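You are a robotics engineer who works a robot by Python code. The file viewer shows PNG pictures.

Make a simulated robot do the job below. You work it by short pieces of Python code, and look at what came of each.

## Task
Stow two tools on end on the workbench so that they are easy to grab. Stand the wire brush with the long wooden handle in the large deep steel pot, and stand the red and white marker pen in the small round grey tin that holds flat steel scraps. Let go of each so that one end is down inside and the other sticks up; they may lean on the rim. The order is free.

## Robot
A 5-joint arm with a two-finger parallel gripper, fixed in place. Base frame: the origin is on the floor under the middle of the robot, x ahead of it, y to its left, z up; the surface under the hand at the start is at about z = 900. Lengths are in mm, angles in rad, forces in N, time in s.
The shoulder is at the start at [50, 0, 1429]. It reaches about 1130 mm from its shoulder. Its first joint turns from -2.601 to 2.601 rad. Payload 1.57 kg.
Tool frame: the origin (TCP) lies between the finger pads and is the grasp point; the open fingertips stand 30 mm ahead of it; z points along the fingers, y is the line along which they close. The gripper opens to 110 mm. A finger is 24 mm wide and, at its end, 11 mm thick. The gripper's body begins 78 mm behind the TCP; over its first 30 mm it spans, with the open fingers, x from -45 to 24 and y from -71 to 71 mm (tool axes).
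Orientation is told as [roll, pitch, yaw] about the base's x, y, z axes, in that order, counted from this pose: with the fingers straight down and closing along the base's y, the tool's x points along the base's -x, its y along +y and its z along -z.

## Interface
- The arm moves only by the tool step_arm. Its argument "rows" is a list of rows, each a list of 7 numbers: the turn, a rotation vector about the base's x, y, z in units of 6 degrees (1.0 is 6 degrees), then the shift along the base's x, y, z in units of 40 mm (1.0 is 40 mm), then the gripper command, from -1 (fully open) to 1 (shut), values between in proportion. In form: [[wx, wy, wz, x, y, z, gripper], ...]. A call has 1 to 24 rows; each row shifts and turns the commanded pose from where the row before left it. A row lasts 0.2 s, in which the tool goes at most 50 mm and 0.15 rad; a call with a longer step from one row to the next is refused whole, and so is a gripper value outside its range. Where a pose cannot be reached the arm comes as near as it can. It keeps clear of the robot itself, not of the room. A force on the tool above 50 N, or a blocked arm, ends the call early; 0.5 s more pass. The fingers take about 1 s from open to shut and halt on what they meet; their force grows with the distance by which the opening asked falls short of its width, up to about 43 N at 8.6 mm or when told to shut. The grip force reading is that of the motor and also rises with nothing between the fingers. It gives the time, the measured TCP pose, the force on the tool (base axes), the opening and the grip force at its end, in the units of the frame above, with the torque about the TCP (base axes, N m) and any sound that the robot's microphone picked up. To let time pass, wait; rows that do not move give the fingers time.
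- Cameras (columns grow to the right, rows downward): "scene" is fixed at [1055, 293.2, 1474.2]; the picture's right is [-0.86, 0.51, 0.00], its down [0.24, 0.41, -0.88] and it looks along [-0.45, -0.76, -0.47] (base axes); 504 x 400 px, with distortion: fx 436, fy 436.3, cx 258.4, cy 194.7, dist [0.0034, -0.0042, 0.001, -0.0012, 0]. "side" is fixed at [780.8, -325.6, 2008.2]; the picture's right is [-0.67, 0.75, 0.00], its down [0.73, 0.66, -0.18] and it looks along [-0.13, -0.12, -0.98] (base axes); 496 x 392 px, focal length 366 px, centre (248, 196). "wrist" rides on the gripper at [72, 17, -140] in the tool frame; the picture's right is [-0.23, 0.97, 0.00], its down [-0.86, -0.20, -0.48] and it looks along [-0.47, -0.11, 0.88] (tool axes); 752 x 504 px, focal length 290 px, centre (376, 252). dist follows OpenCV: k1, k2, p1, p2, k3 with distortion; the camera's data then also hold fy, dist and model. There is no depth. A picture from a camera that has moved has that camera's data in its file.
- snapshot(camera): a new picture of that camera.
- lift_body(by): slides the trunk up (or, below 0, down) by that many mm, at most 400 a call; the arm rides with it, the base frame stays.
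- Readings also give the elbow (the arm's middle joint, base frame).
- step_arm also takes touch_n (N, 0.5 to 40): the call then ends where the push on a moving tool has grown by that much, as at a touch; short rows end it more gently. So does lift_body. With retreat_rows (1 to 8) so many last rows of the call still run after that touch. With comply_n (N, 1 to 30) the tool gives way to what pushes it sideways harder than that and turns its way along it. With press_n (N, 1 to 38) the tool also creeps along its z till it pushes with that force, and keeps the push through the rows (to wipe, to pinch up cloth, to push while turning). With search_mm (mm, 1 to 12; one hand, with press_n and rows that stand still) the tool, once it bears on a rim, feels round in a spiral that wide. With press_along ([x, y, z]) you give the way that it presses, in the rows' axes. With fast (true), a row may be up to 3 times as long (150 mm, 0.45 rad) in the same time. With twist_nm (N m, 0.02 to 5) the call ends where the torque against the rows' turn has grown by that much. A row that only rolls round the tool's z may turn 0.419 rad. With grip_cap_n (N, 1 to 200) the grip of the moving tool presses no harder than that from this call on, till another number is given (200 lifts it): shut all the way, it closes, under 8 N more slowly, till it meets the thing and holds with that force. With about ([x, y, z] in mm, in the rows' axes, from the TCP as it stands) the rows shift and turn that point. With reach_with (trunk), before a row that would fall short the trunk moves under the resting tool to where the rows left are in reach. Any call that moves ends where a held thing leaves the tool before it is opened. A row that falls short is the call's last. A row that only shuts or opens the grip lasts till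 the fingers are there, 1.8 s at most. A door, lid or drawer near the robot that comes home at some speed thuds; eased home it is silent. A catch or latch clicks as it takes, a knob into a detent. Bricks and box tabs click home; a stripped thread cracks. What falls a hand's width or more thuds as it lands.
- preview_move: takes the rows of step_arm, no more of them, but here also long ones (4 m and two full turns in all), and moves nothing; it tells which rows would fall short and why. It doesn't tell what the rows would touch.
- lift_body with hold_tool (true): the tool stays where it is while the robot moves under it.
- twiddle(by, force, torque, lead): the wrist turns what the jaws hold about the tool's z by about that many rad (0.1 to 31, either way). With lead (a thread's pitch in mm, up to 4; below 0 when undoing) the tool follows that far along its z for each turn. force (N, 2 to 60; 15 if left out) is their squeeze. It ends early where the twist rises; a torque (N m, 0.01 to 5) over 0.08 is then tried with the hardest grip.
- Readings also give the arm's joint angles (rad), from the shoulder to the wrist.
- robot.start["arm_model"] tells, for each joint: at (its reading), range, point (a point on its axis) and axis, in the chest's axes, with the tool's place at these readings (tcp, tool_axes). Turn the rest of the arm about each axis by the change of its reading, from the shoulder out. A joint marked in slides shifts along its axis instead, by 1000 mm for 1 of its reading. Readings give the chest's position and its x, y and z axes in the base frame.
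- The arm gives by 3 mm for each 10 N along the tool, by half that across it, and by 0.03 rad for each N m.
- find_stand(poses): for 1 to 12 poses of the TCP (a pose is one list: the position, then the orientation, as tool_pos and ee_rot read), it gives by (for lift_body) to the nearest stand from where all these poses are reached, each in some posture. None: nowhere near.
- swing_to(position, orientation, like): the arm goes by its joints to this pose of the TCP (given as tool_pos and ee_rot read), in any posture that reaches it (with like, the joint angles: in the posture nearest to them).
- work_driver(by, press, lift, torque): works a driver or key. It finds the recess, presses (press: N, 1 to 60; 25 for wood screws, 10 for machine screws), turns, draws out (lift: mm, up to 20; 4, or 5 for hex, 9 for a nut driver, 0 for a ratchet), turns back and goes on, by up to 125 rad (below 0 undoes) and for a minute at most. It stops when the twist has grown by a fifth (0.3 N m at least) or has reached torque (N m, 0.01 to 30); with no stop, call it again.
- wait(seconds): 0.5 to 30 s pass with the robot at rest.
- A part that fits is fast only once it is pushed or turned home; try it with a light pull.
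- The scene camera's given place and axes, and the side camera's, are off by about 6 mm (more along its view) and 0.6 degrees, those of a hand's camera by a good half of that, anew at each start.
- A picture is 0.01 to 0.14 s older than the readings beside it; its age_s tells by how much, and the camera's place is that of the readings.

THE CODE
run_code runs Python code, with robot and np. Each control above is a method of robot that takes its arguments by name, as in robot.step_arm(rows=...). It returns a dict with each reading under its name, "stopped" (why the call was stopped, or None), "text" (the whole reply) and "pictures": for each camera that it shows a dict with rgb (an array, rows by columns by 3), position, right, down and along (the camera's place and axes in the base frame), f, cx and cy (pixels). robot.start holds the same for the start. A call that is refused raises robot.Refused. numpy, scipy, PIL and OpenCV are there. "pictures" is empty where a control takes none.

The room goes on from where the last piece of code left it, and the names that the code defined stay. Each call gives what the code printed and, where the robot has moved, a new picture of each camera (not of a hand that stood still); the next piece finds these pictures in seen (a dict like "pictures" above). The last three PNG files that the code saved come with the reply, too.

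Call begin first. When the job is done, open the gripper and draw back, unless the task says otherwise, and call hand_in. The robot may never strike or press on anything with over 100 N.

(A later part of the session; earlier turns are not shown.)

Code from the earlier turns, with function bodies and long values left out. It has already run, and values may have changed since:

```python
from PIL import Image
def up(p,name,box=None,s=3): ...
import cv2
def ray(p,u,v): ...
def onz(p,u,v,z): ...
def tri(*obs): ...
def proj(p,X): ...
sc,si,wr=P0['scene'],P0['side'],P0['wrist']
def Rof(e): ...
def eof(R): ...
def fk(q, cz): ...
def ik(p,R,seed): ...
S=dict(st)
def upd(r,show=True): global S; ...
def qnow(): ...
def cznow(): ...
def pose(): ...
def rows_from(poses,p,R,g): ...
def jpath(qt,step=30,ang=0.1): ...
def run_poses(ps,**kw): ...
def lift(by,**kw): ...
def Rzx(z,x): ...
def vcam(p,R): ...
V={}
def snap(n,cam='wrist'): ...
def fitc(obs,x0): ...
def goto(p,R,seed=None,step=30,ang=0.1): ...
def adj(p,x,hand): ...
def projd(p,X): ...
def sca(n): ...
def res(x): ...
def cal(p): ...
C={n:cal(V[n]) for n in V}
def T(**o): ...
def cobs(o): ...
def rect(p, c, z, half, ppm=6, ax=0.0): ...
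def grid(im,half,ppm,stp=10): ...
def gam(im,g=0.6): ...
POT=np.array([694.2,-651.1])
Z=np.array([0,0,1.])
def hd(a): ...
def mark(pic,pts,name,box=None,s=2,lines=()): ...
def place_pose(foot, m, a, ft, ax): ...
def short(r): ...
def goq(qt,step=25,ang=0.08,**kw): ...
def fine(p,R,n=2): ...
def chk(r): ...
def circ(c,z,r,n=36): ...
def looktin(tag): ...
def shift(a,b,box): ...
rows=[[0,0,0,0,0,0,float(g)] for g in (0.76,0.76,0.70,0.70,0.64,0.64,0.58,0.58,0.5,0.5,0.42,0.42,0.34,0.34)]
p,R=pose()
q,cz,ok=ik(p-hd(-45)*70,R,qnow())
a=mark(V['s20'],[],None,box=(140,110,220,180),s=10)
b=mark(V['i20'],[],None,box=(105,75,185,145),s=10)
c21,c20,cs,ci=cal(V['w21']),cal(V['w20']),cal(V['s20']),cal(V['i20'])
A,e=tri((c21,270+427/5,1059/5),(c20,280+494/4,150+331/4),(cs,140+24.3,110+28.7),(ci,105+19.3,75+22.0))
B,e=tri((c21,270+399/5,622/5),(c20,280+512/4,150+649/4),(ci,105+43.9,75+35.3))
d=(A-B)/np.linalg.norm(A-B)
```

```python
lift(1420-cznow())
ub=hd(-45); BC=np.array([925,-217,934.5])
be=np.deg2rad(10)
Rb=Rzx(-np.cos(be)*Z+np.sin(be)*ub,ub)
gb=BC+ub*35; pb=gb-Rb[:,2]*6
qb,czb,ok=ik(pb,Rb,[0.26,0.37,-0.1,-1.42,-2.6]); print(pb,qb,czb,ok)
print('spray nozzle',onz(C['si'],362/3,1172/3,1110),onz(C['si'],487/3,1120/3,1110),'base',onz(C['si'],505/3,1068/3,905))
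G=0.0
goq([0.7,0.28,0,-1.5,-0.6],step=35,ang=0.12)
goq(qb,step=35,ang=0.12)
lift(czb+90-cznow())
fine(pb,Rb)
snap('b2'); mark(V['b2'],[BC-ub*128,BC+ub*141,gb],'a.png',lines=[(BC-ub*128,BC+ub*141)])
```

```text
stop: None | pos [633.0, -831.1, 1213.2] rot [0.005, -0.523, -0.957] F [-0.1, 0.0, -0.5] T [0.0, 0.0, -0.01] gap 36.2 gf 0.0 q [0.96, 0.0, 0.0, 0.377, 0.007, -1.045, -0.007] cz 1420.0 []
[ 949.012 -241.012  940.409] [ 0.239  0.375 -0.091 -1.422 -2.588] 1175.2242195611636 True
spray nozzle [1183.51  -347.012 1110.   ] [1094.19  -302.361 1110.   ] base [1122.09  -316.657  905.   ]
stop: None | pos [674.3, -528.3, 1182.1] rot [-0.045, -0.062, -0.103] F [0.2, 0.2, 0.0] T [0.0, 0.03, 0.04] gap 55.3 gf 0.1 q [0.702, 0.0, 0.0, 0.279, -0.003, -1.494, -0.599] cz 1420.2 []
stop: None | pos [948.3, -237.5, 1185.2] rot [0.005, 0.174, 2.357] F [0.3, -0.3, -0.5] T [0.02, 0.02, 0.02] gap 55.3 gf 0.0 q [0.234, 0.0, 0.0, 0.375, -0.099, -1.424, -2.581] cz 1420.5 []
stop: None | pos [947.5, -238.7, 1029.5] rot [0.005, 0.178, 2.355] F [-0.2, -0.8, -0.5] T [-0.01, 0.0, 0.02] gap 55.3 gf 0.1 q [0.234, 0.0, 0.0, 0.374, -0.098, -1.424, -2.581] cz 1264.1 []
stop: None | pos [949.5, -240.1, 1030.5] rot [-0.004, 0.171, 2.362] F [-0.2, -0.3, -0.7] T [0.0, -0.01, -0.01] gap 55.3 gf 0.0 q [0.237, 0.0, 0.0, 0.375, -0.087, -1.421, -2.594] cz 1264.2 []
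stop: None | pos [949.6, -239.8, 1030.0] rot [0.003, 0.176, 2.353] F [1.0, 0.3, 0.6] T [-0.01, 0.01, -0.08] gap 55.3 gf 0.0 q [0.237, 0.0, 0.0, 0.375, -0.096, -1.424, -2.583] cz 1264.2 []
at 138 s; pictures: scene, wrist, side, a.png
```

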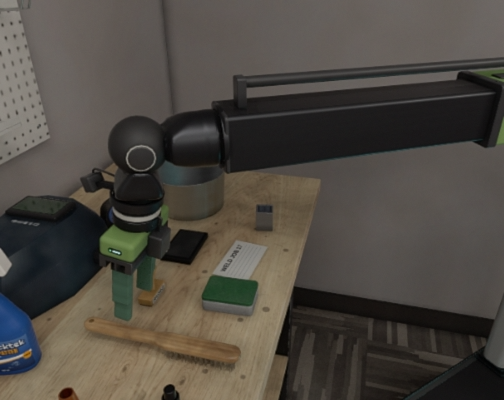

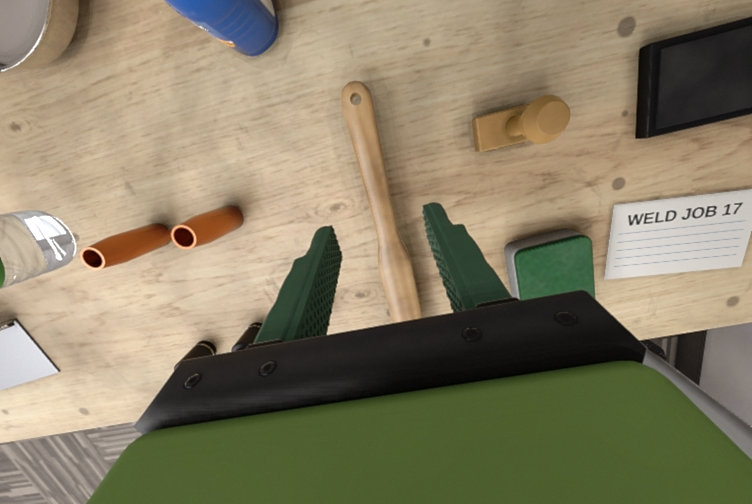

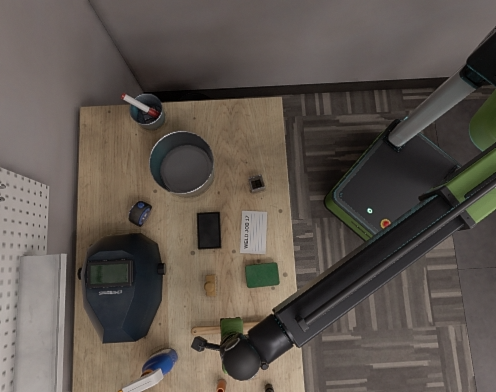

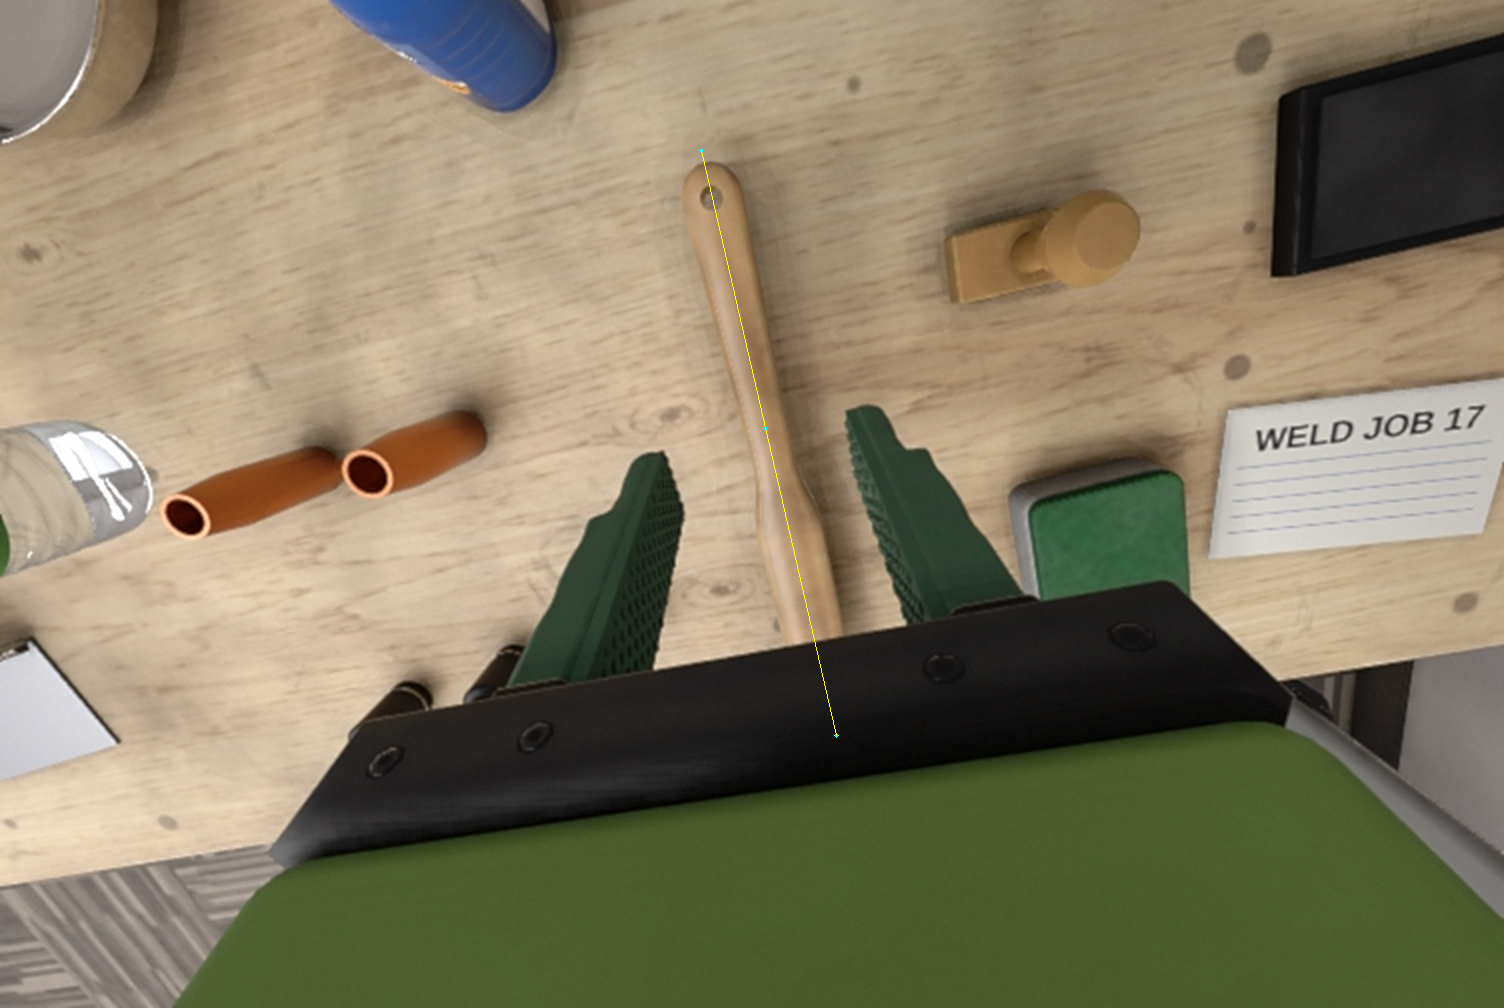

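```python
lift(965-S['tool_pos'][2])
lift(940-S['tool_pos'][2],touch_n=4)
snap('b3'); mark(V['b3'],[BC-ub*128,BC+ub*141,gb],'a.png',box=(260,0,500,340),s=3,lines=[(BC-ub*128,BC+ub*141)])
up(snap('s3','scene'),'b.png',(70,260,260,380),6)
print(tri((cal(V['b2']),711/2,197/2),(C['b1'],950/2,547/2),(C['wr'],814/2,620/2),(C['p1'],1492/2,290/2)))
```

```text
stop: None | pos [948.7, -240.5, 965.6] rot [0.002, 0.178, 2.353] F [0.5, 0.2, 0.3] T [-0.02, 0.05, 0.01] gap 55.3 gf 0.1 q [0.237, 0.0, 0.0, 0.375, -0.096, -1.421, -2.583] cz 1199.5 []
stop: None | pos [949.3, -241.8, 939.2] rot [0.002, 0.178, 2.353] F [-0.5, -0.6, 0.3] T [0.0, 0.01, 0.04] gap 55.3 gf 0.0 q [0.237, 0.0, 0.0, 0.375, -0.096, -1.421, -2.583] cz 1173.8 []
(array([1013.247, -305.851,  942.841]), [1.6, 0.6, 0.5, 1.3])
at 141 s; pictures: scene, wrist, side, a.png, b.png
```

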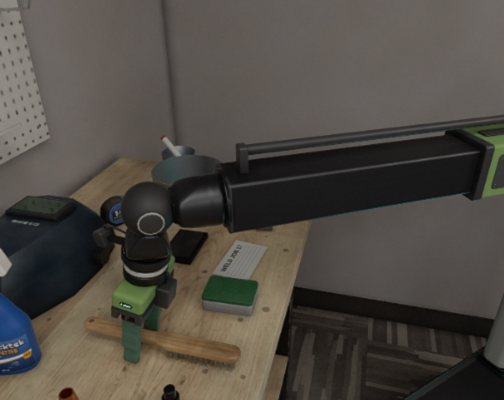

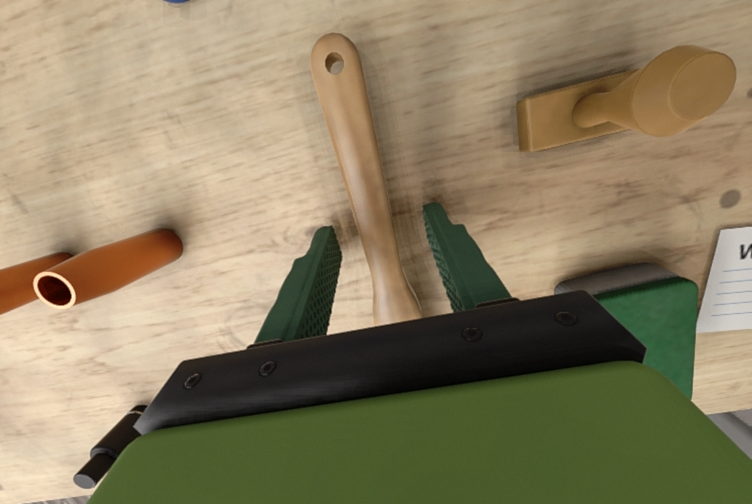

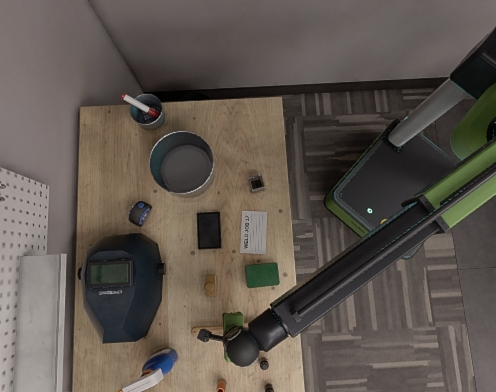

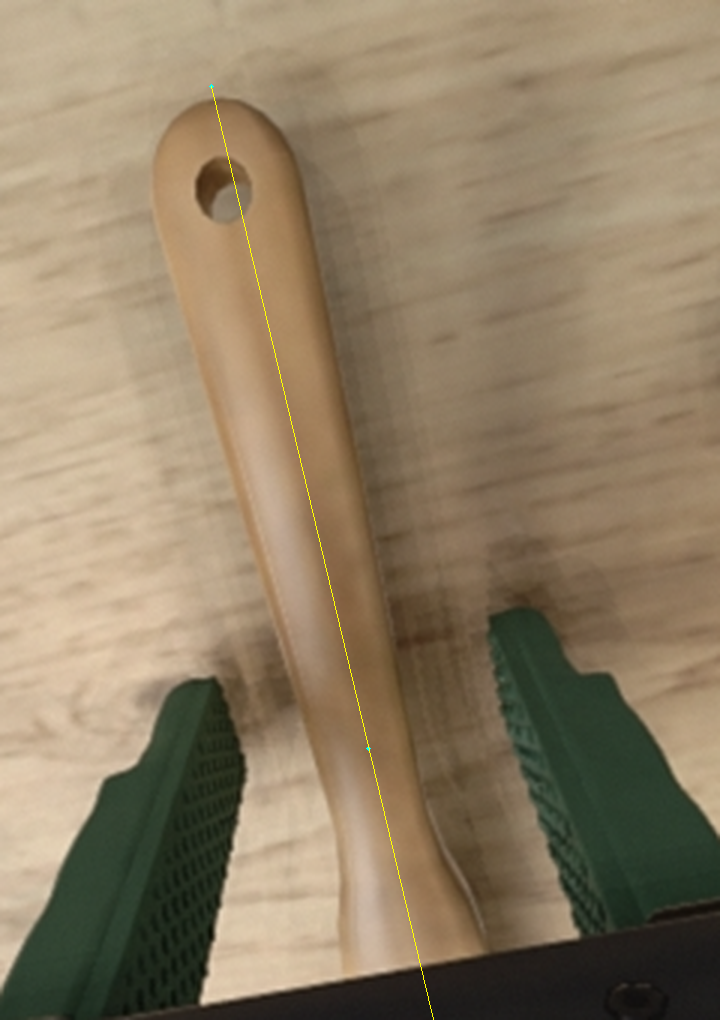

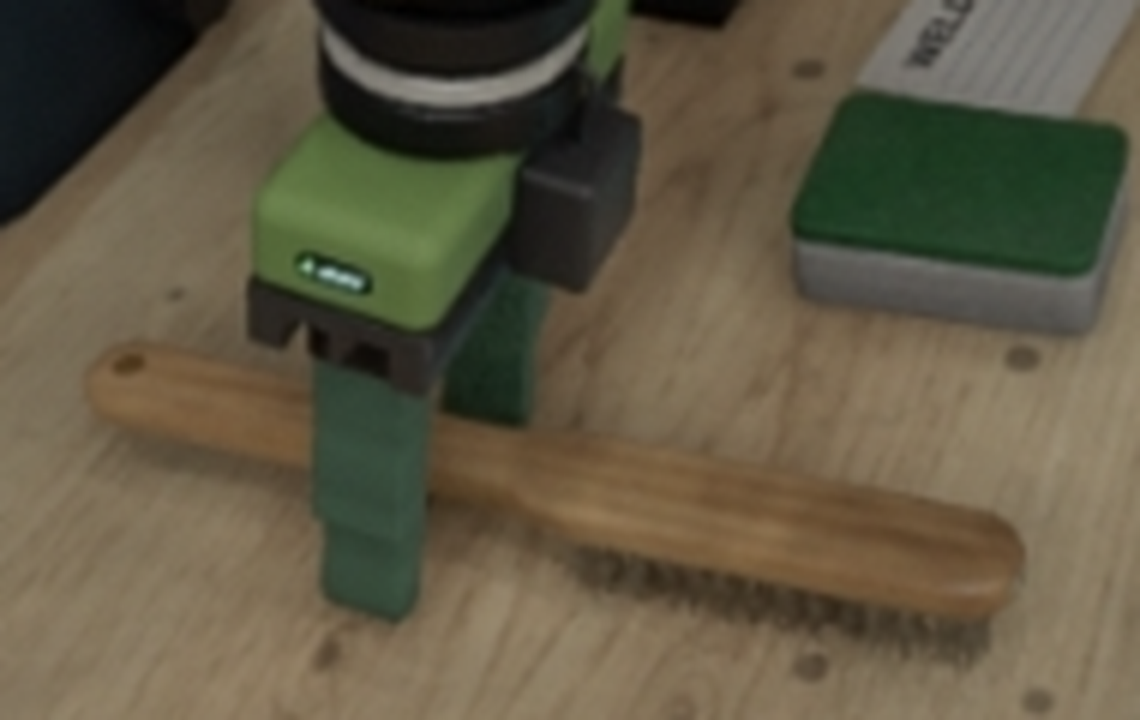

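```python
rows=[[0,0,0,0,0,0,float(g)] for g in np.linspace(0.15,0.7,9)]+[[0,0,0,0,0,0,1.0]]*4
G=1.0
upd(robot.step_arm(rows=rows,grip_cap_n=200))
PB=pose(); snap('b4')
F0=upd(robot.wait(seconds=1))
lift(15); snap('b5')
F1=upd(robot.wait(seconds=5)); snap('b6')
bx2=(300,20,460,330)
Image.fromarray(np.hstack([mark(V[n],[],None,box=bx2,s=3) for n in('b4','b5','b6')])).save('a.png')
up(snap('s6','scene'),'b.png',(70,260,260,380),6)
print(F1['text'])
```

```text
stop: None | pos [949.3, -241.8, 939.2] rot [0.002, 0.178, 2.353] F [0.3, 0.5, 0.1] T [-0.02, 0.02, -0.02] gap 19.1 gf 39.1 q [0.237, 0.0, 0.0, 0.375, -0.096, -1.421, -2.583] cz 1173.8 []
stop: None | pos [949.3, -241.8, 939.2] rot [0.002, 0.178, 2.353] F [-0.5, -0.3, 0.1] T [0.03, -0.02, 0.0] gap 19.1 gf 39.4 q [0.237, 0.0, 0.0, 0.375, -0.096, -1.421, -2.583] cz 1173.8 []
stop: None | pos [948.5, -241.0, 954.9] rot [0.0, 0.181, 2.352] F [-0.4, -0.1, -2.0] T [-0.04, -0.09, -0.02] gap 19.1 gf 39.3 q [0.237, 0.0, 0.0, 0.375, -0.098, -1.419, -2.583] cz 1189.2 []
stop: None | pos [948.5, -241.1, 954.8] rot [0.0, 0.181, 2.352] F [-0.2, -0.8, -1.9] T [-0.01, -0.01, 0.03] gap 19.1 gf 39.0 q [0.237, 0.0, 0.0, 0.375, -0.098, -1.419, -2.581] cz 1189.1 []
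time: 150.7
tool_pos: [948.5, -241.1, 954.8]
ee_rot: [0.0, 0.181, 2.352]
contact_force: [-0.2, -0.8, -1.9]
mean force: [0.05, -0.09, -1.15]
torque: [-0.01, -0.01, 0.03]
finger_gap: 19.1
gripper_force: 39.0
joint angles: [0.237, 0.0, 0.0, 0.375, -0.098, -1.419, -2.581]
elbow: [824.0, -185.9, 1189.6]
trunk travel left (down, up): [-684.0, 286.0]
chest position: [0.1, 0.2, 1189.1]
chest axes: [[1.0, 0.0, -0.0001], [0.0, 1.0, 0.0], [0.0001, 0.0, 1.0]]
at 151 s; pictures: scene, wrist, side, a.png, b.png
```

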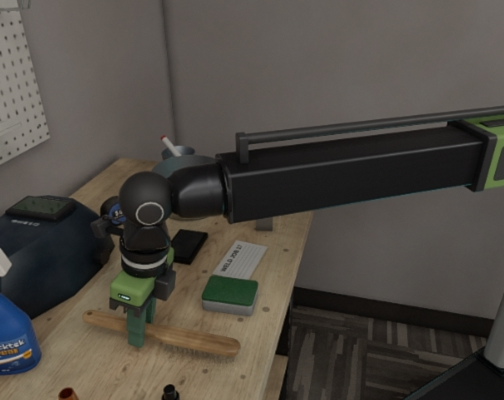

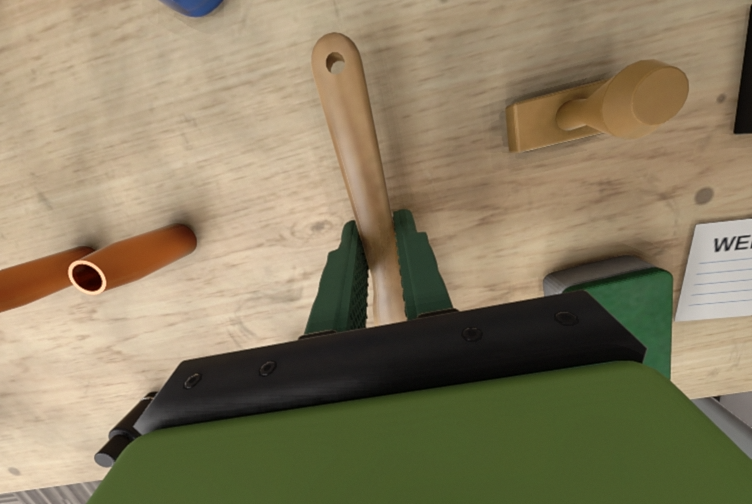

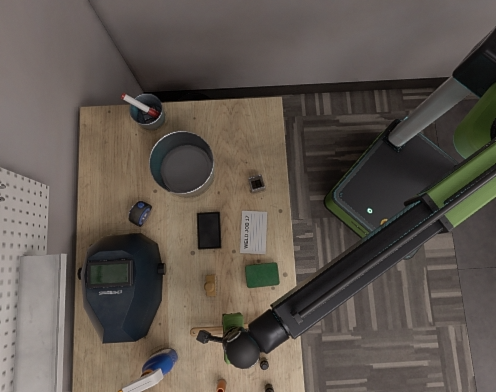

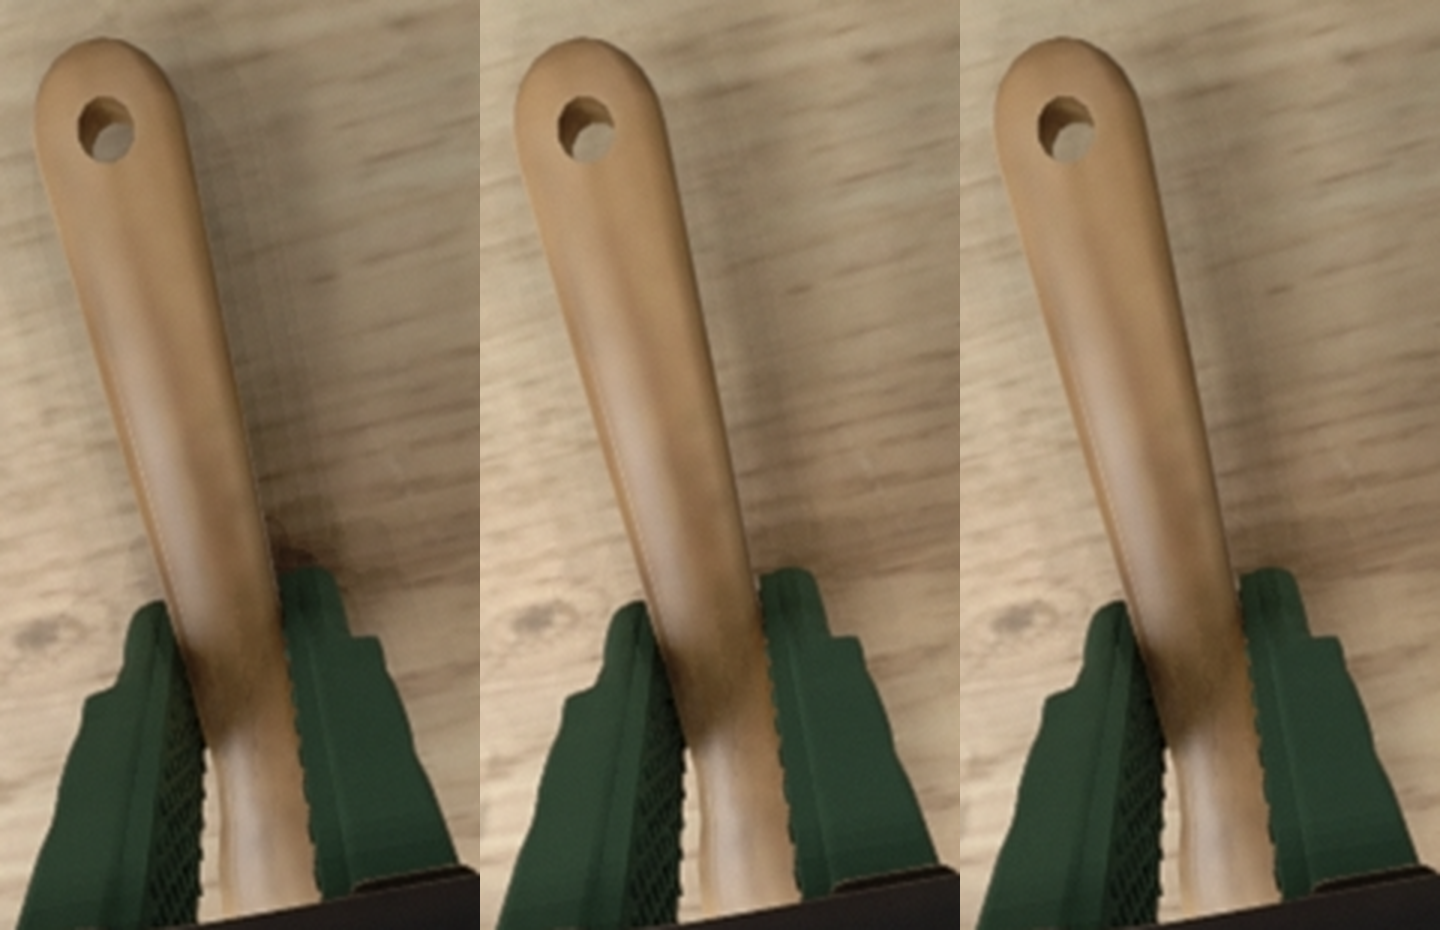

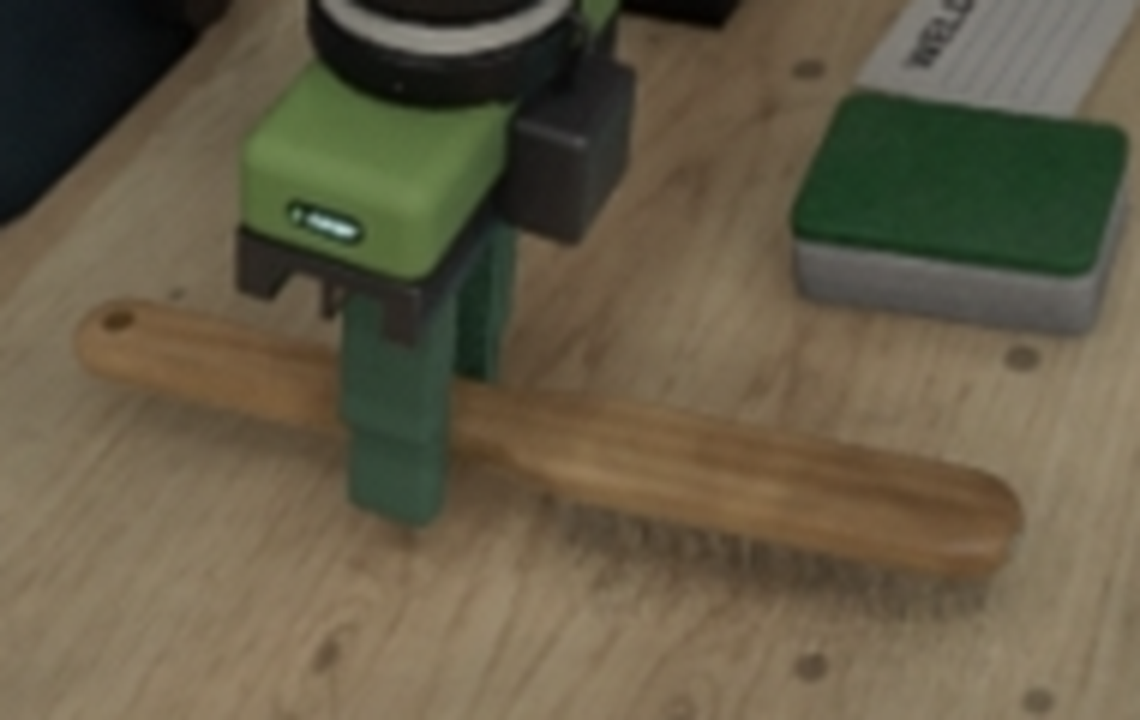

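```python
pB,RB=PB
bh=RB.T@(BC-ub*127-pB); bt=RB.T@(BC+ub*138-pB); bh[1]=bt[1]=0
ba=(bt-bh)/np.linalg.norm(bt-bh); bn=np.cross(ba,[0,1,0]); print(bh,bt,ba,bn)
chk(lift(1365-cznow()))
th=np.deg2rad(18); m=np.sin(th)*hd(-42)+np.cos(th)*Z
pv,Rv=place_pose(np.array([800,-190,1100.]),m,-42,bh,ba)
qv,czv,ok=ik(pv,Rv,[0.2,0.1,-1.2,-0.5,-1.9]); print(qv,czv,ok)
ps=jpath(qv,18,0.05)
for p,R in ps[::4]: print(p,p+R@bh,p+R@bt)
```

```text
[-159.996    0.     -24.008] [100.815   0.     22.911] [0.984 0.    0.177] [-0.177  0.     0.984]
stop: None | pos [950.3, -240.3, 1131.9] rot [0.0, 0.181, 2.352] F [-0.5, -0.4, -1.2] T [-0.07, -0.04, 0.01] gap 19.1 gf 38.8 q [0.237, 0.0, 0.0, 0.375, -0.098, -1.419, -2.583] cz 1365.4 []
[ 0.102  0.091 -1.343 -0.643 -1.754] 1287.976369525868 True
[ 945.596 -245.608 1132.907] [ 833.948 -129.133 1120.919] [1017.034 -320.342 1132.872]
[ 929.142 -261.436 1146.165] [ 827.182 -142.412 1106.009] [ 994.995 -339.043 1164.312]
[ 913.743 -273.476 1166.605] [ 821.949 -158.699 1098.963] [ 973.761 -349.507 1202.74 ]
[ 899.252 -280.061 1192.87 ] [ 818.055 -175.217 1100.186] [ 953.208 -350.717 1245.643]
[ 885.351 -279.928 1223.237] [ 815.07  -189.219 1109.186] [ 933.08  -342.303 1290.467]
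[ 871.578 -272.309 1255.735] [ 812.306 -198.309 1124.639] [ 913.039 -324.496 1334.767]
[ 857.36  -256.982 1288.273] [ 808.851 -200.717 1144.55 ] [ 892.707 -298.042 1376.326]
[ 842.067 -234.294 1318.786] [ 803.63  -195.503 1166.494] [ 871.711 -264.109 1413.237]
at 153 s; pictures: scene, wrist, side
```

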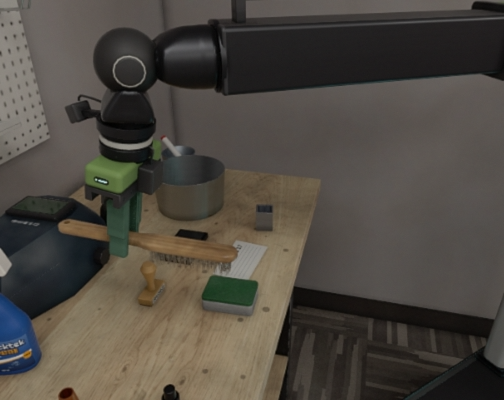

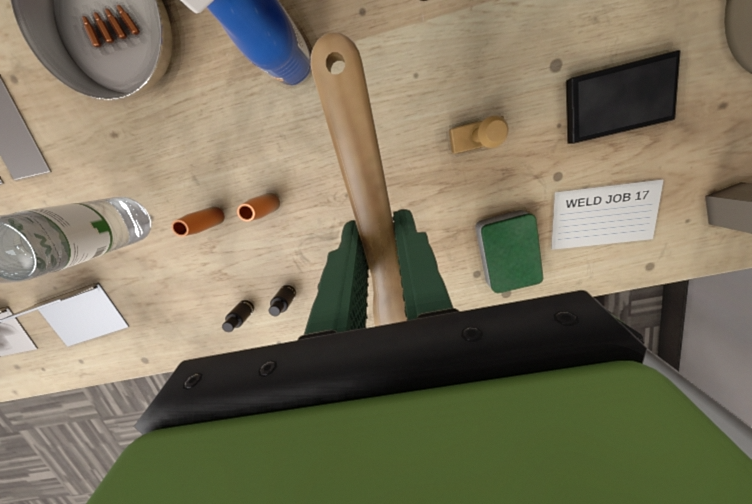

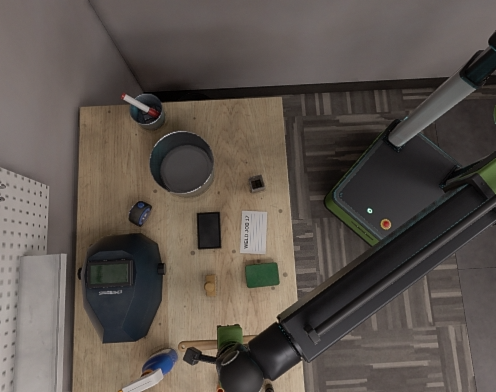

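```python
chk(goq(qv,step=15,ang=0.045))
chk(lift(-110))
p,R=pose()
snap('b7'); Image.fromarray(np.hstack([mark(V[n],[],None,box=bx2,s=3) for n in('b4','b7')])).save('a.png')
c=snap('s7','scene'); uv=projd(cal(c),np.array([p+R@bh,p+R@bt])); print(uv)
x0=int(uv[:,0].min()-50);y0=max(0,int(uv[:,1].min()-20)); boxp=(x0,y0,x0+170,int(uv[:,1].max()+20)); print(boxp)
mark(c,[p+R@bh,p+R@bt,p],'b.png',box=boxp,s=5)
```

```text
stop: None | pos [868.2, -269.2, 1263.8] rot [0.04, 1.125, 2.269] F [-0.8, -0.5, -1.8] T [-0.01, -0.03, 0.01] gap 19.1 gf 38.8 q [0.143, 0.0, 0.0, 0.175, -0.972, -0.871, -2.004] cz 1367.0 []
stop: None | pos [833.7, -219.5, 1333.6] rot [-0.028, 1.431, 2.386] F [-0.3, 0.3, -0.9] T [0.02, 0.02, -0.03] gap 19.1 gf 38.7 q [0.103, 0.0, 0.0, 0.091, -1.34, -0.641, -1.752] cz 1367.1 []
stop: None | pos [833.5, -219.4, 1222.9] rot [-0.032, 1.435, 2.381] F [-0.3, -0.5, -0.4] T [0.01, -0.02, 0.0] gap 19.1 gf 38.9 q [0.103, 0.0, 0.0, 0.091, -1.342, -0.639, -1.751] cz 1254.7 []
[[237.998 254.784]
 [171.895  88.067]]
(121, 68, 291, 274)
at 163 s; pictures: scene, wrist, side, a.png, b.png
```

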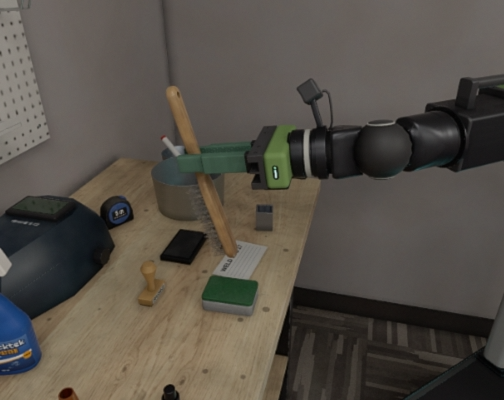

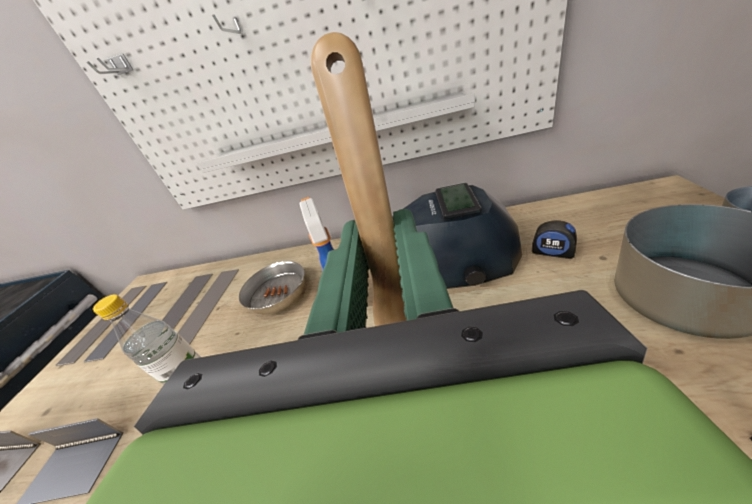

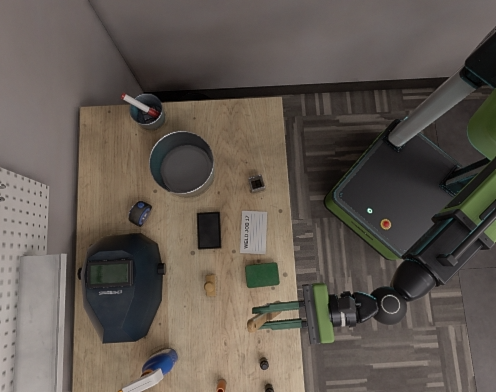

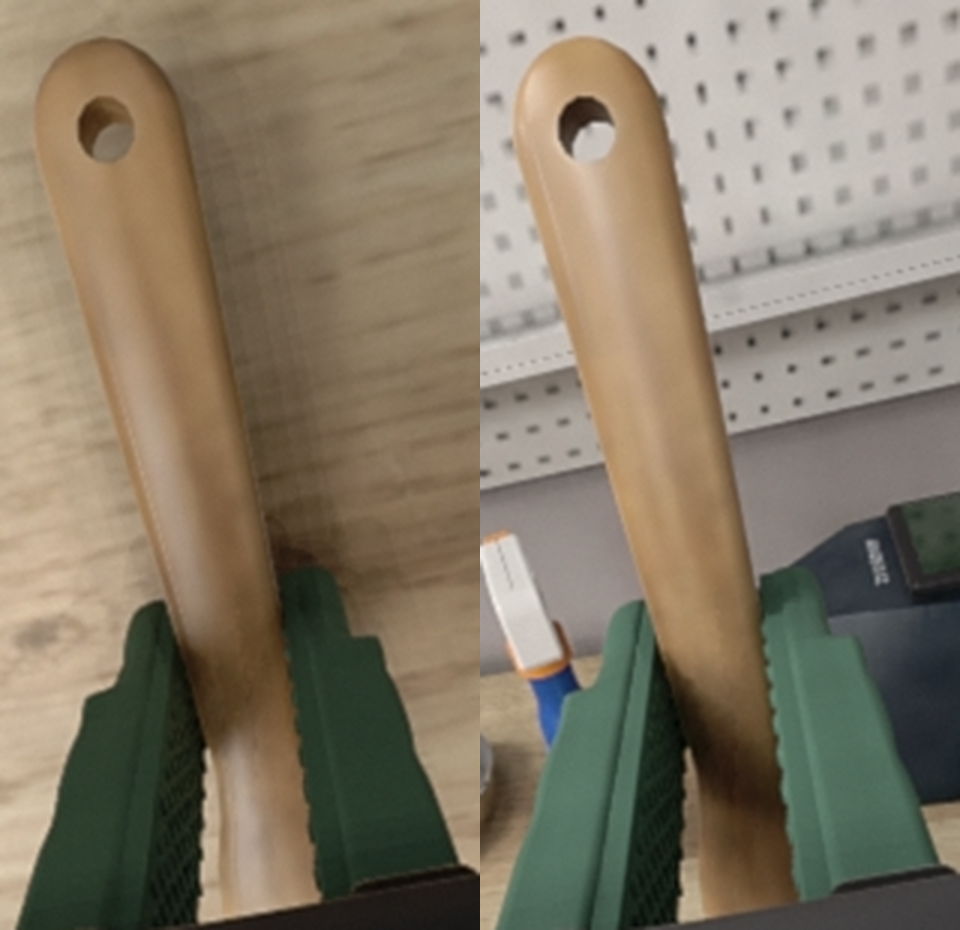

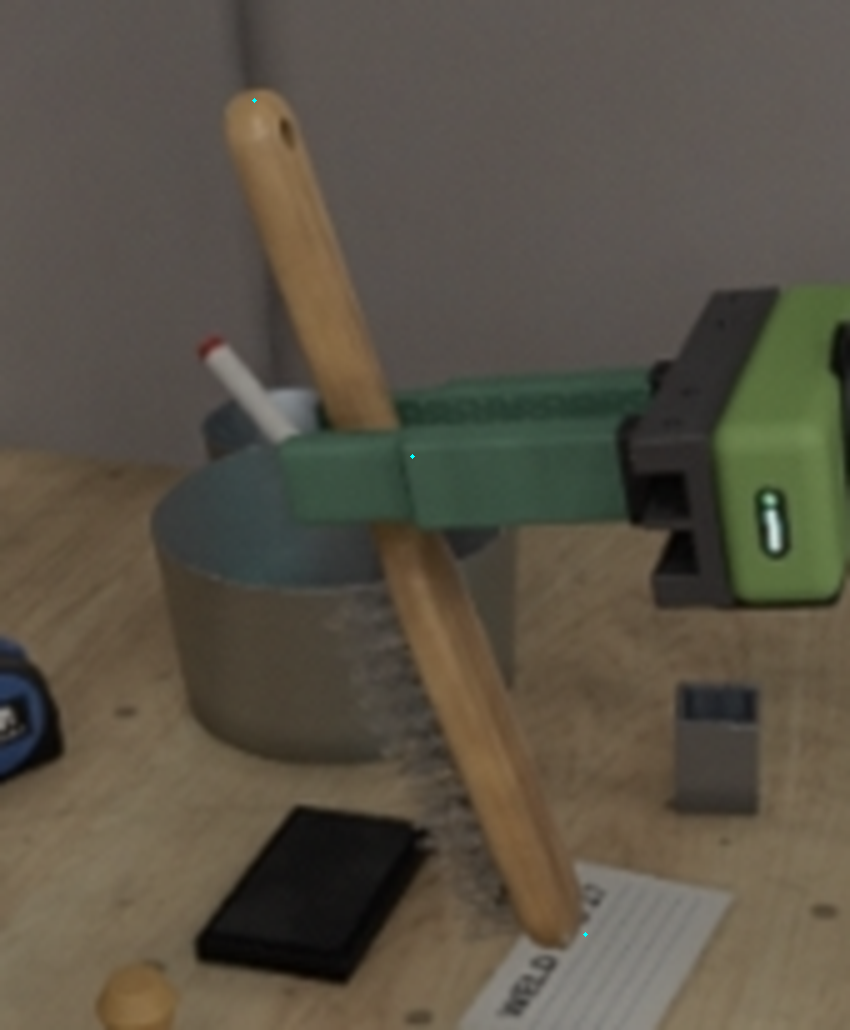

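```python
chk(lift(150))
def prof(pic,p,R,xr=(-185,125),zr=(-50,60),ppm=4,y=0):
    c=cal(pic); xs=np.arange(xr[1],xr[0],-1/ppm); zs=np.arange(zr[1],zr[0],-1/ppm)
    zz,xx=np.meshgrid(zs,xs)
    X=p+xx[...,None]*R[:,0]+zz[...,None]*R[:,2]+y*R[:,1]
    uv=projd(c,X).astype(np.float32)-0.5
    im=gam(cv2.remap(pic['rgb'],uv[...,0],uv[...,1],cv2.INTER_CUBIC),0.75).copy()
    for x in range(-180,121,10):
        for z in range(-40,51,10):
            cv2.circle(im,(int((zr[1]-z)*ppm),int((xr[1]-x)*ppm)),3 if (x%50==0 and z==0) else 1,(255,255,0),-1)
    return im
p7,R7=p,R
p,R=pose(); snap('s8','scene')
Image.fromarray(np.hstack([prof(V['s8'],p,R),prof(V['s7'],p7,R7),prof(V['sc'],*PB)])).save('b.png')
```

```text
stop: None | pos [833.0, -219.7, 1371.8] rot [-0.027, 1.439, 2.383] F [-0.5, -0.3, -1.1] T [0.01, -0.01, -0.02] gap 19.1 gf 39.4 q [0.103, 0.0, 0.0, 0.091, -1.351, -0.639, -1.745] cz 1403.4 []
at 165 s; pictures: scene, wrist, side, b.png
```

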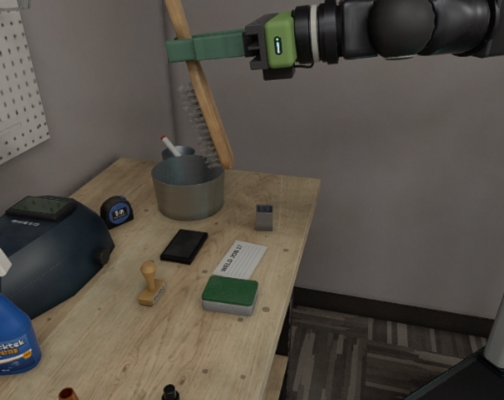

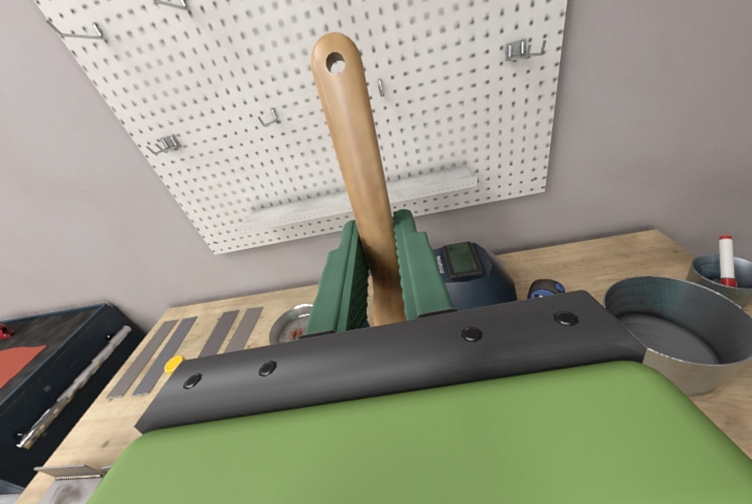

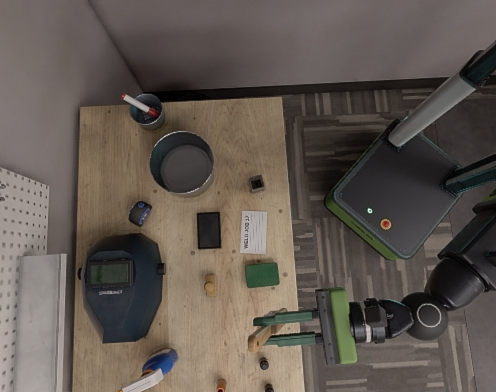

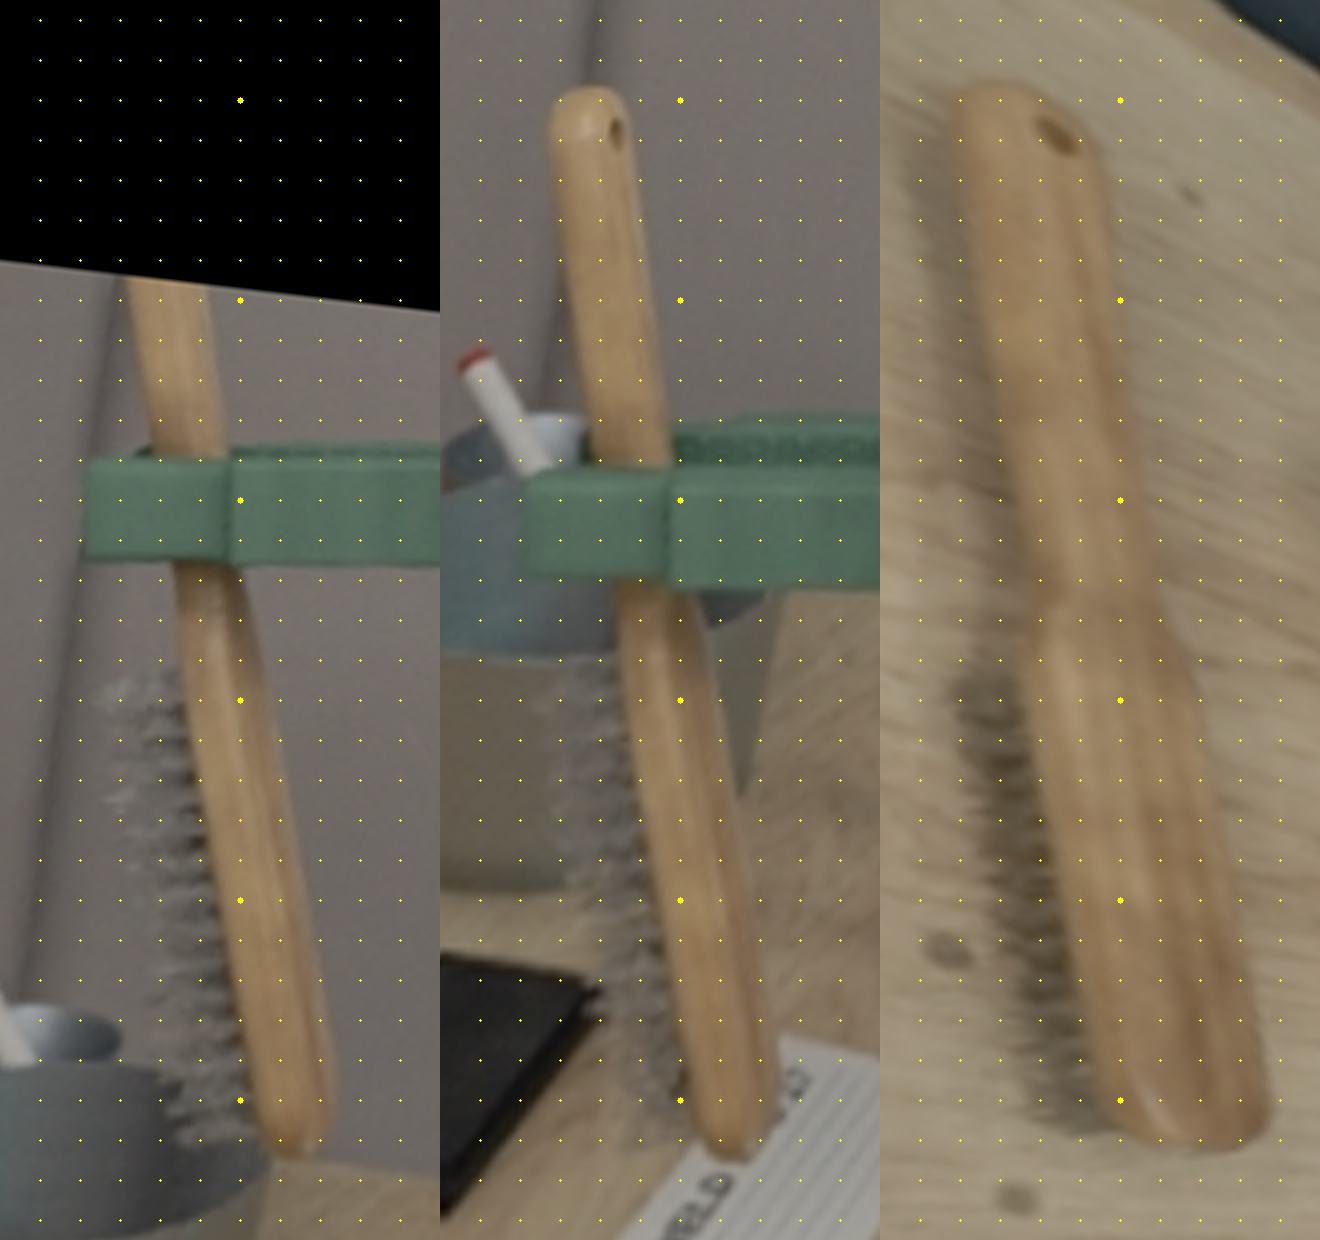

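```python
bh=np.array([-164,0,-14.8]); bt=np.array([103,0,22.5]); ba=np.array([np.cos(np.deg2rad(10)),0,np.sin(np.deg2rad(10))])
bc=np.array([-161,0,16.]); bc2=np.array([-47,0,36.])
BD=-64; th=np.deg2rad(21); m=np.sin(th)*hd(BD)+np.cos(th)*Z
pk,Rk=place_pose(np.r_[POT,904]+hd(BD)*42,m,BD,bc,ba)
qk,czk,ok=ik(pk,Rk,[0.72,0.25,-1.1,-0.45,-2.0]); print(pk,qk,czk,ok)
chk(lift(1300-cznow()))
ps=jpath(qk,18,0.05)
for p,R in ps[::6]: print(p,p+R@bc)
chk(goq(qk,step=18,ang=0.045))
fine(pk,Rk)
p,R=pose(); chk(lift(1020-(p+R@bc)[2]))
def lookpot(tag):
    p,R=pose(); f=p+R@bc; print('corner',f,'rel',f[:2]-POT,np.linalg.norm(f[:2]-POT),'axis',R@ba,'y',R[:,1])
    pts=[f,p+R@bc2,p+R@bh,p+R@bt]+circ(POT,1000.8,91,36)
    a=mark(snap('s'+tag,'scene'),pts,None,box=(120,40,260,230),s=5)
    b=mark(snap('i'+tag,'side'),pts,None,box=(100,90,240,216.67),s=7.5)
    h=min(a.shape[0],b.shape[0]); Image.fromarray(np.hstack([a[:h],gam(b[:h],0.8)])).save('b.png')
    snap('w'+tag)
    try: print('pot shift px',shift(si,V['i'+tag],(160,180,205,199)))
    except Exception as e: print('no ecc')
lookpot('30')
```

```text
[ 719.193 -702.344 1065.095] [ 0.715  0.23  -1.11  -0.443 -1.993] 1110.9350700660013 True
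stop: None | pos [833.1, -220.9, 1268.5] rot [-0.027, 1.438, 2.382] F [0.4, -0.1, -1.7] T [0.0, 0.01, 0.0] gap 19.1 gf 38.9 q [0.103, 0.0, 0.0, 0.091, -1.346, -0.639, -1.749] cz 1300.6 []
[ 834.952 -235.15  1267.747] [ 830.735 -230.733 1106.07 ]
[ 835.    -325.462 1263.541] [ 828.742 -319.023 1101.997]
[ 824.058 -418.742 1260.123] [ 816.606 -410.203 1098.727]
[ 801.435 -513.646 1257.512] [ 793.588 -503.121 1096.253]
[ 766.598 -608.705 1255.722] [ 759.078 -596.478 1094.567]
[ 719.193 -702.344 1254.76 ] [ 712.612 -688.849 1093.665]
stop: None | pos [772.2, -590.9, 1257.7] rot [0.001, 1.387, 2.11] F [0.1, -0.3, -1.2] T [0.0, 0.02, 0.01] gap 19.1 gf 38.8 q [0.574, 0.0, 0.0, 0.197, -1.171, -0.492, -1.929] cz 1300.6 []
stop: None | pos [719.9, -704.9, 1254.0] rot [0.0, 1.378, 2.026] F [-0.3, 0.5, -1.6] T [-0.01, 0.0, -0.03] gap 19.1 gf 38.8 q [0.717, 0.0, 0.0, 0.234, -1.101, -0.44, -2.002] cz 1300.6 []
stop: None | pos [718.7, -700.6, 1253.7] rot [0.0, 1.378, 2.026] F [-0.1, 1.3, -2.4] T [-0.01, 0.03, 0.01] gap 19.1 gf 39.0 q [0.716, 0.0, 0.0, 0.23, -1.103, -0.442, -2.0] cz 1300.6 []
stop: None | pos [719.8, -703.0, 1254.7] rot [-0.002, 1.378, 2.026] F [0.9, -0.1, -0.5] T [-0.02, -0.01, 0.01] gap 19.1 gf 39.0 q [0.716, 0.0, 0.0, 0.23, -1.101, -0.442, -2.0] cz 1300.6 []
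stop: None | pos [719.1, -702.8, 1181.7] rot [-0.001, 1.374, 2.024] F [-0.6, -0.6, -1.3] T [0.0, 0.0, 0.03] gap 19.1 gf 39.3 q [0.716, 0.0, 0.0, 0.232, -1.096, -0.443, -2.005] cz 1227.8 []
corner [ 712.201 -688.598 1020.679] rel [ 18.001 -37.498] 41.59498116411348 axis [ 0.159 -0.326  0.932] y [-0.899 -0.439 -0.   ]
pot shift px [-0.045 -0.09 ]
at 177 s; pictures: scene, wrist, side, b.png
```

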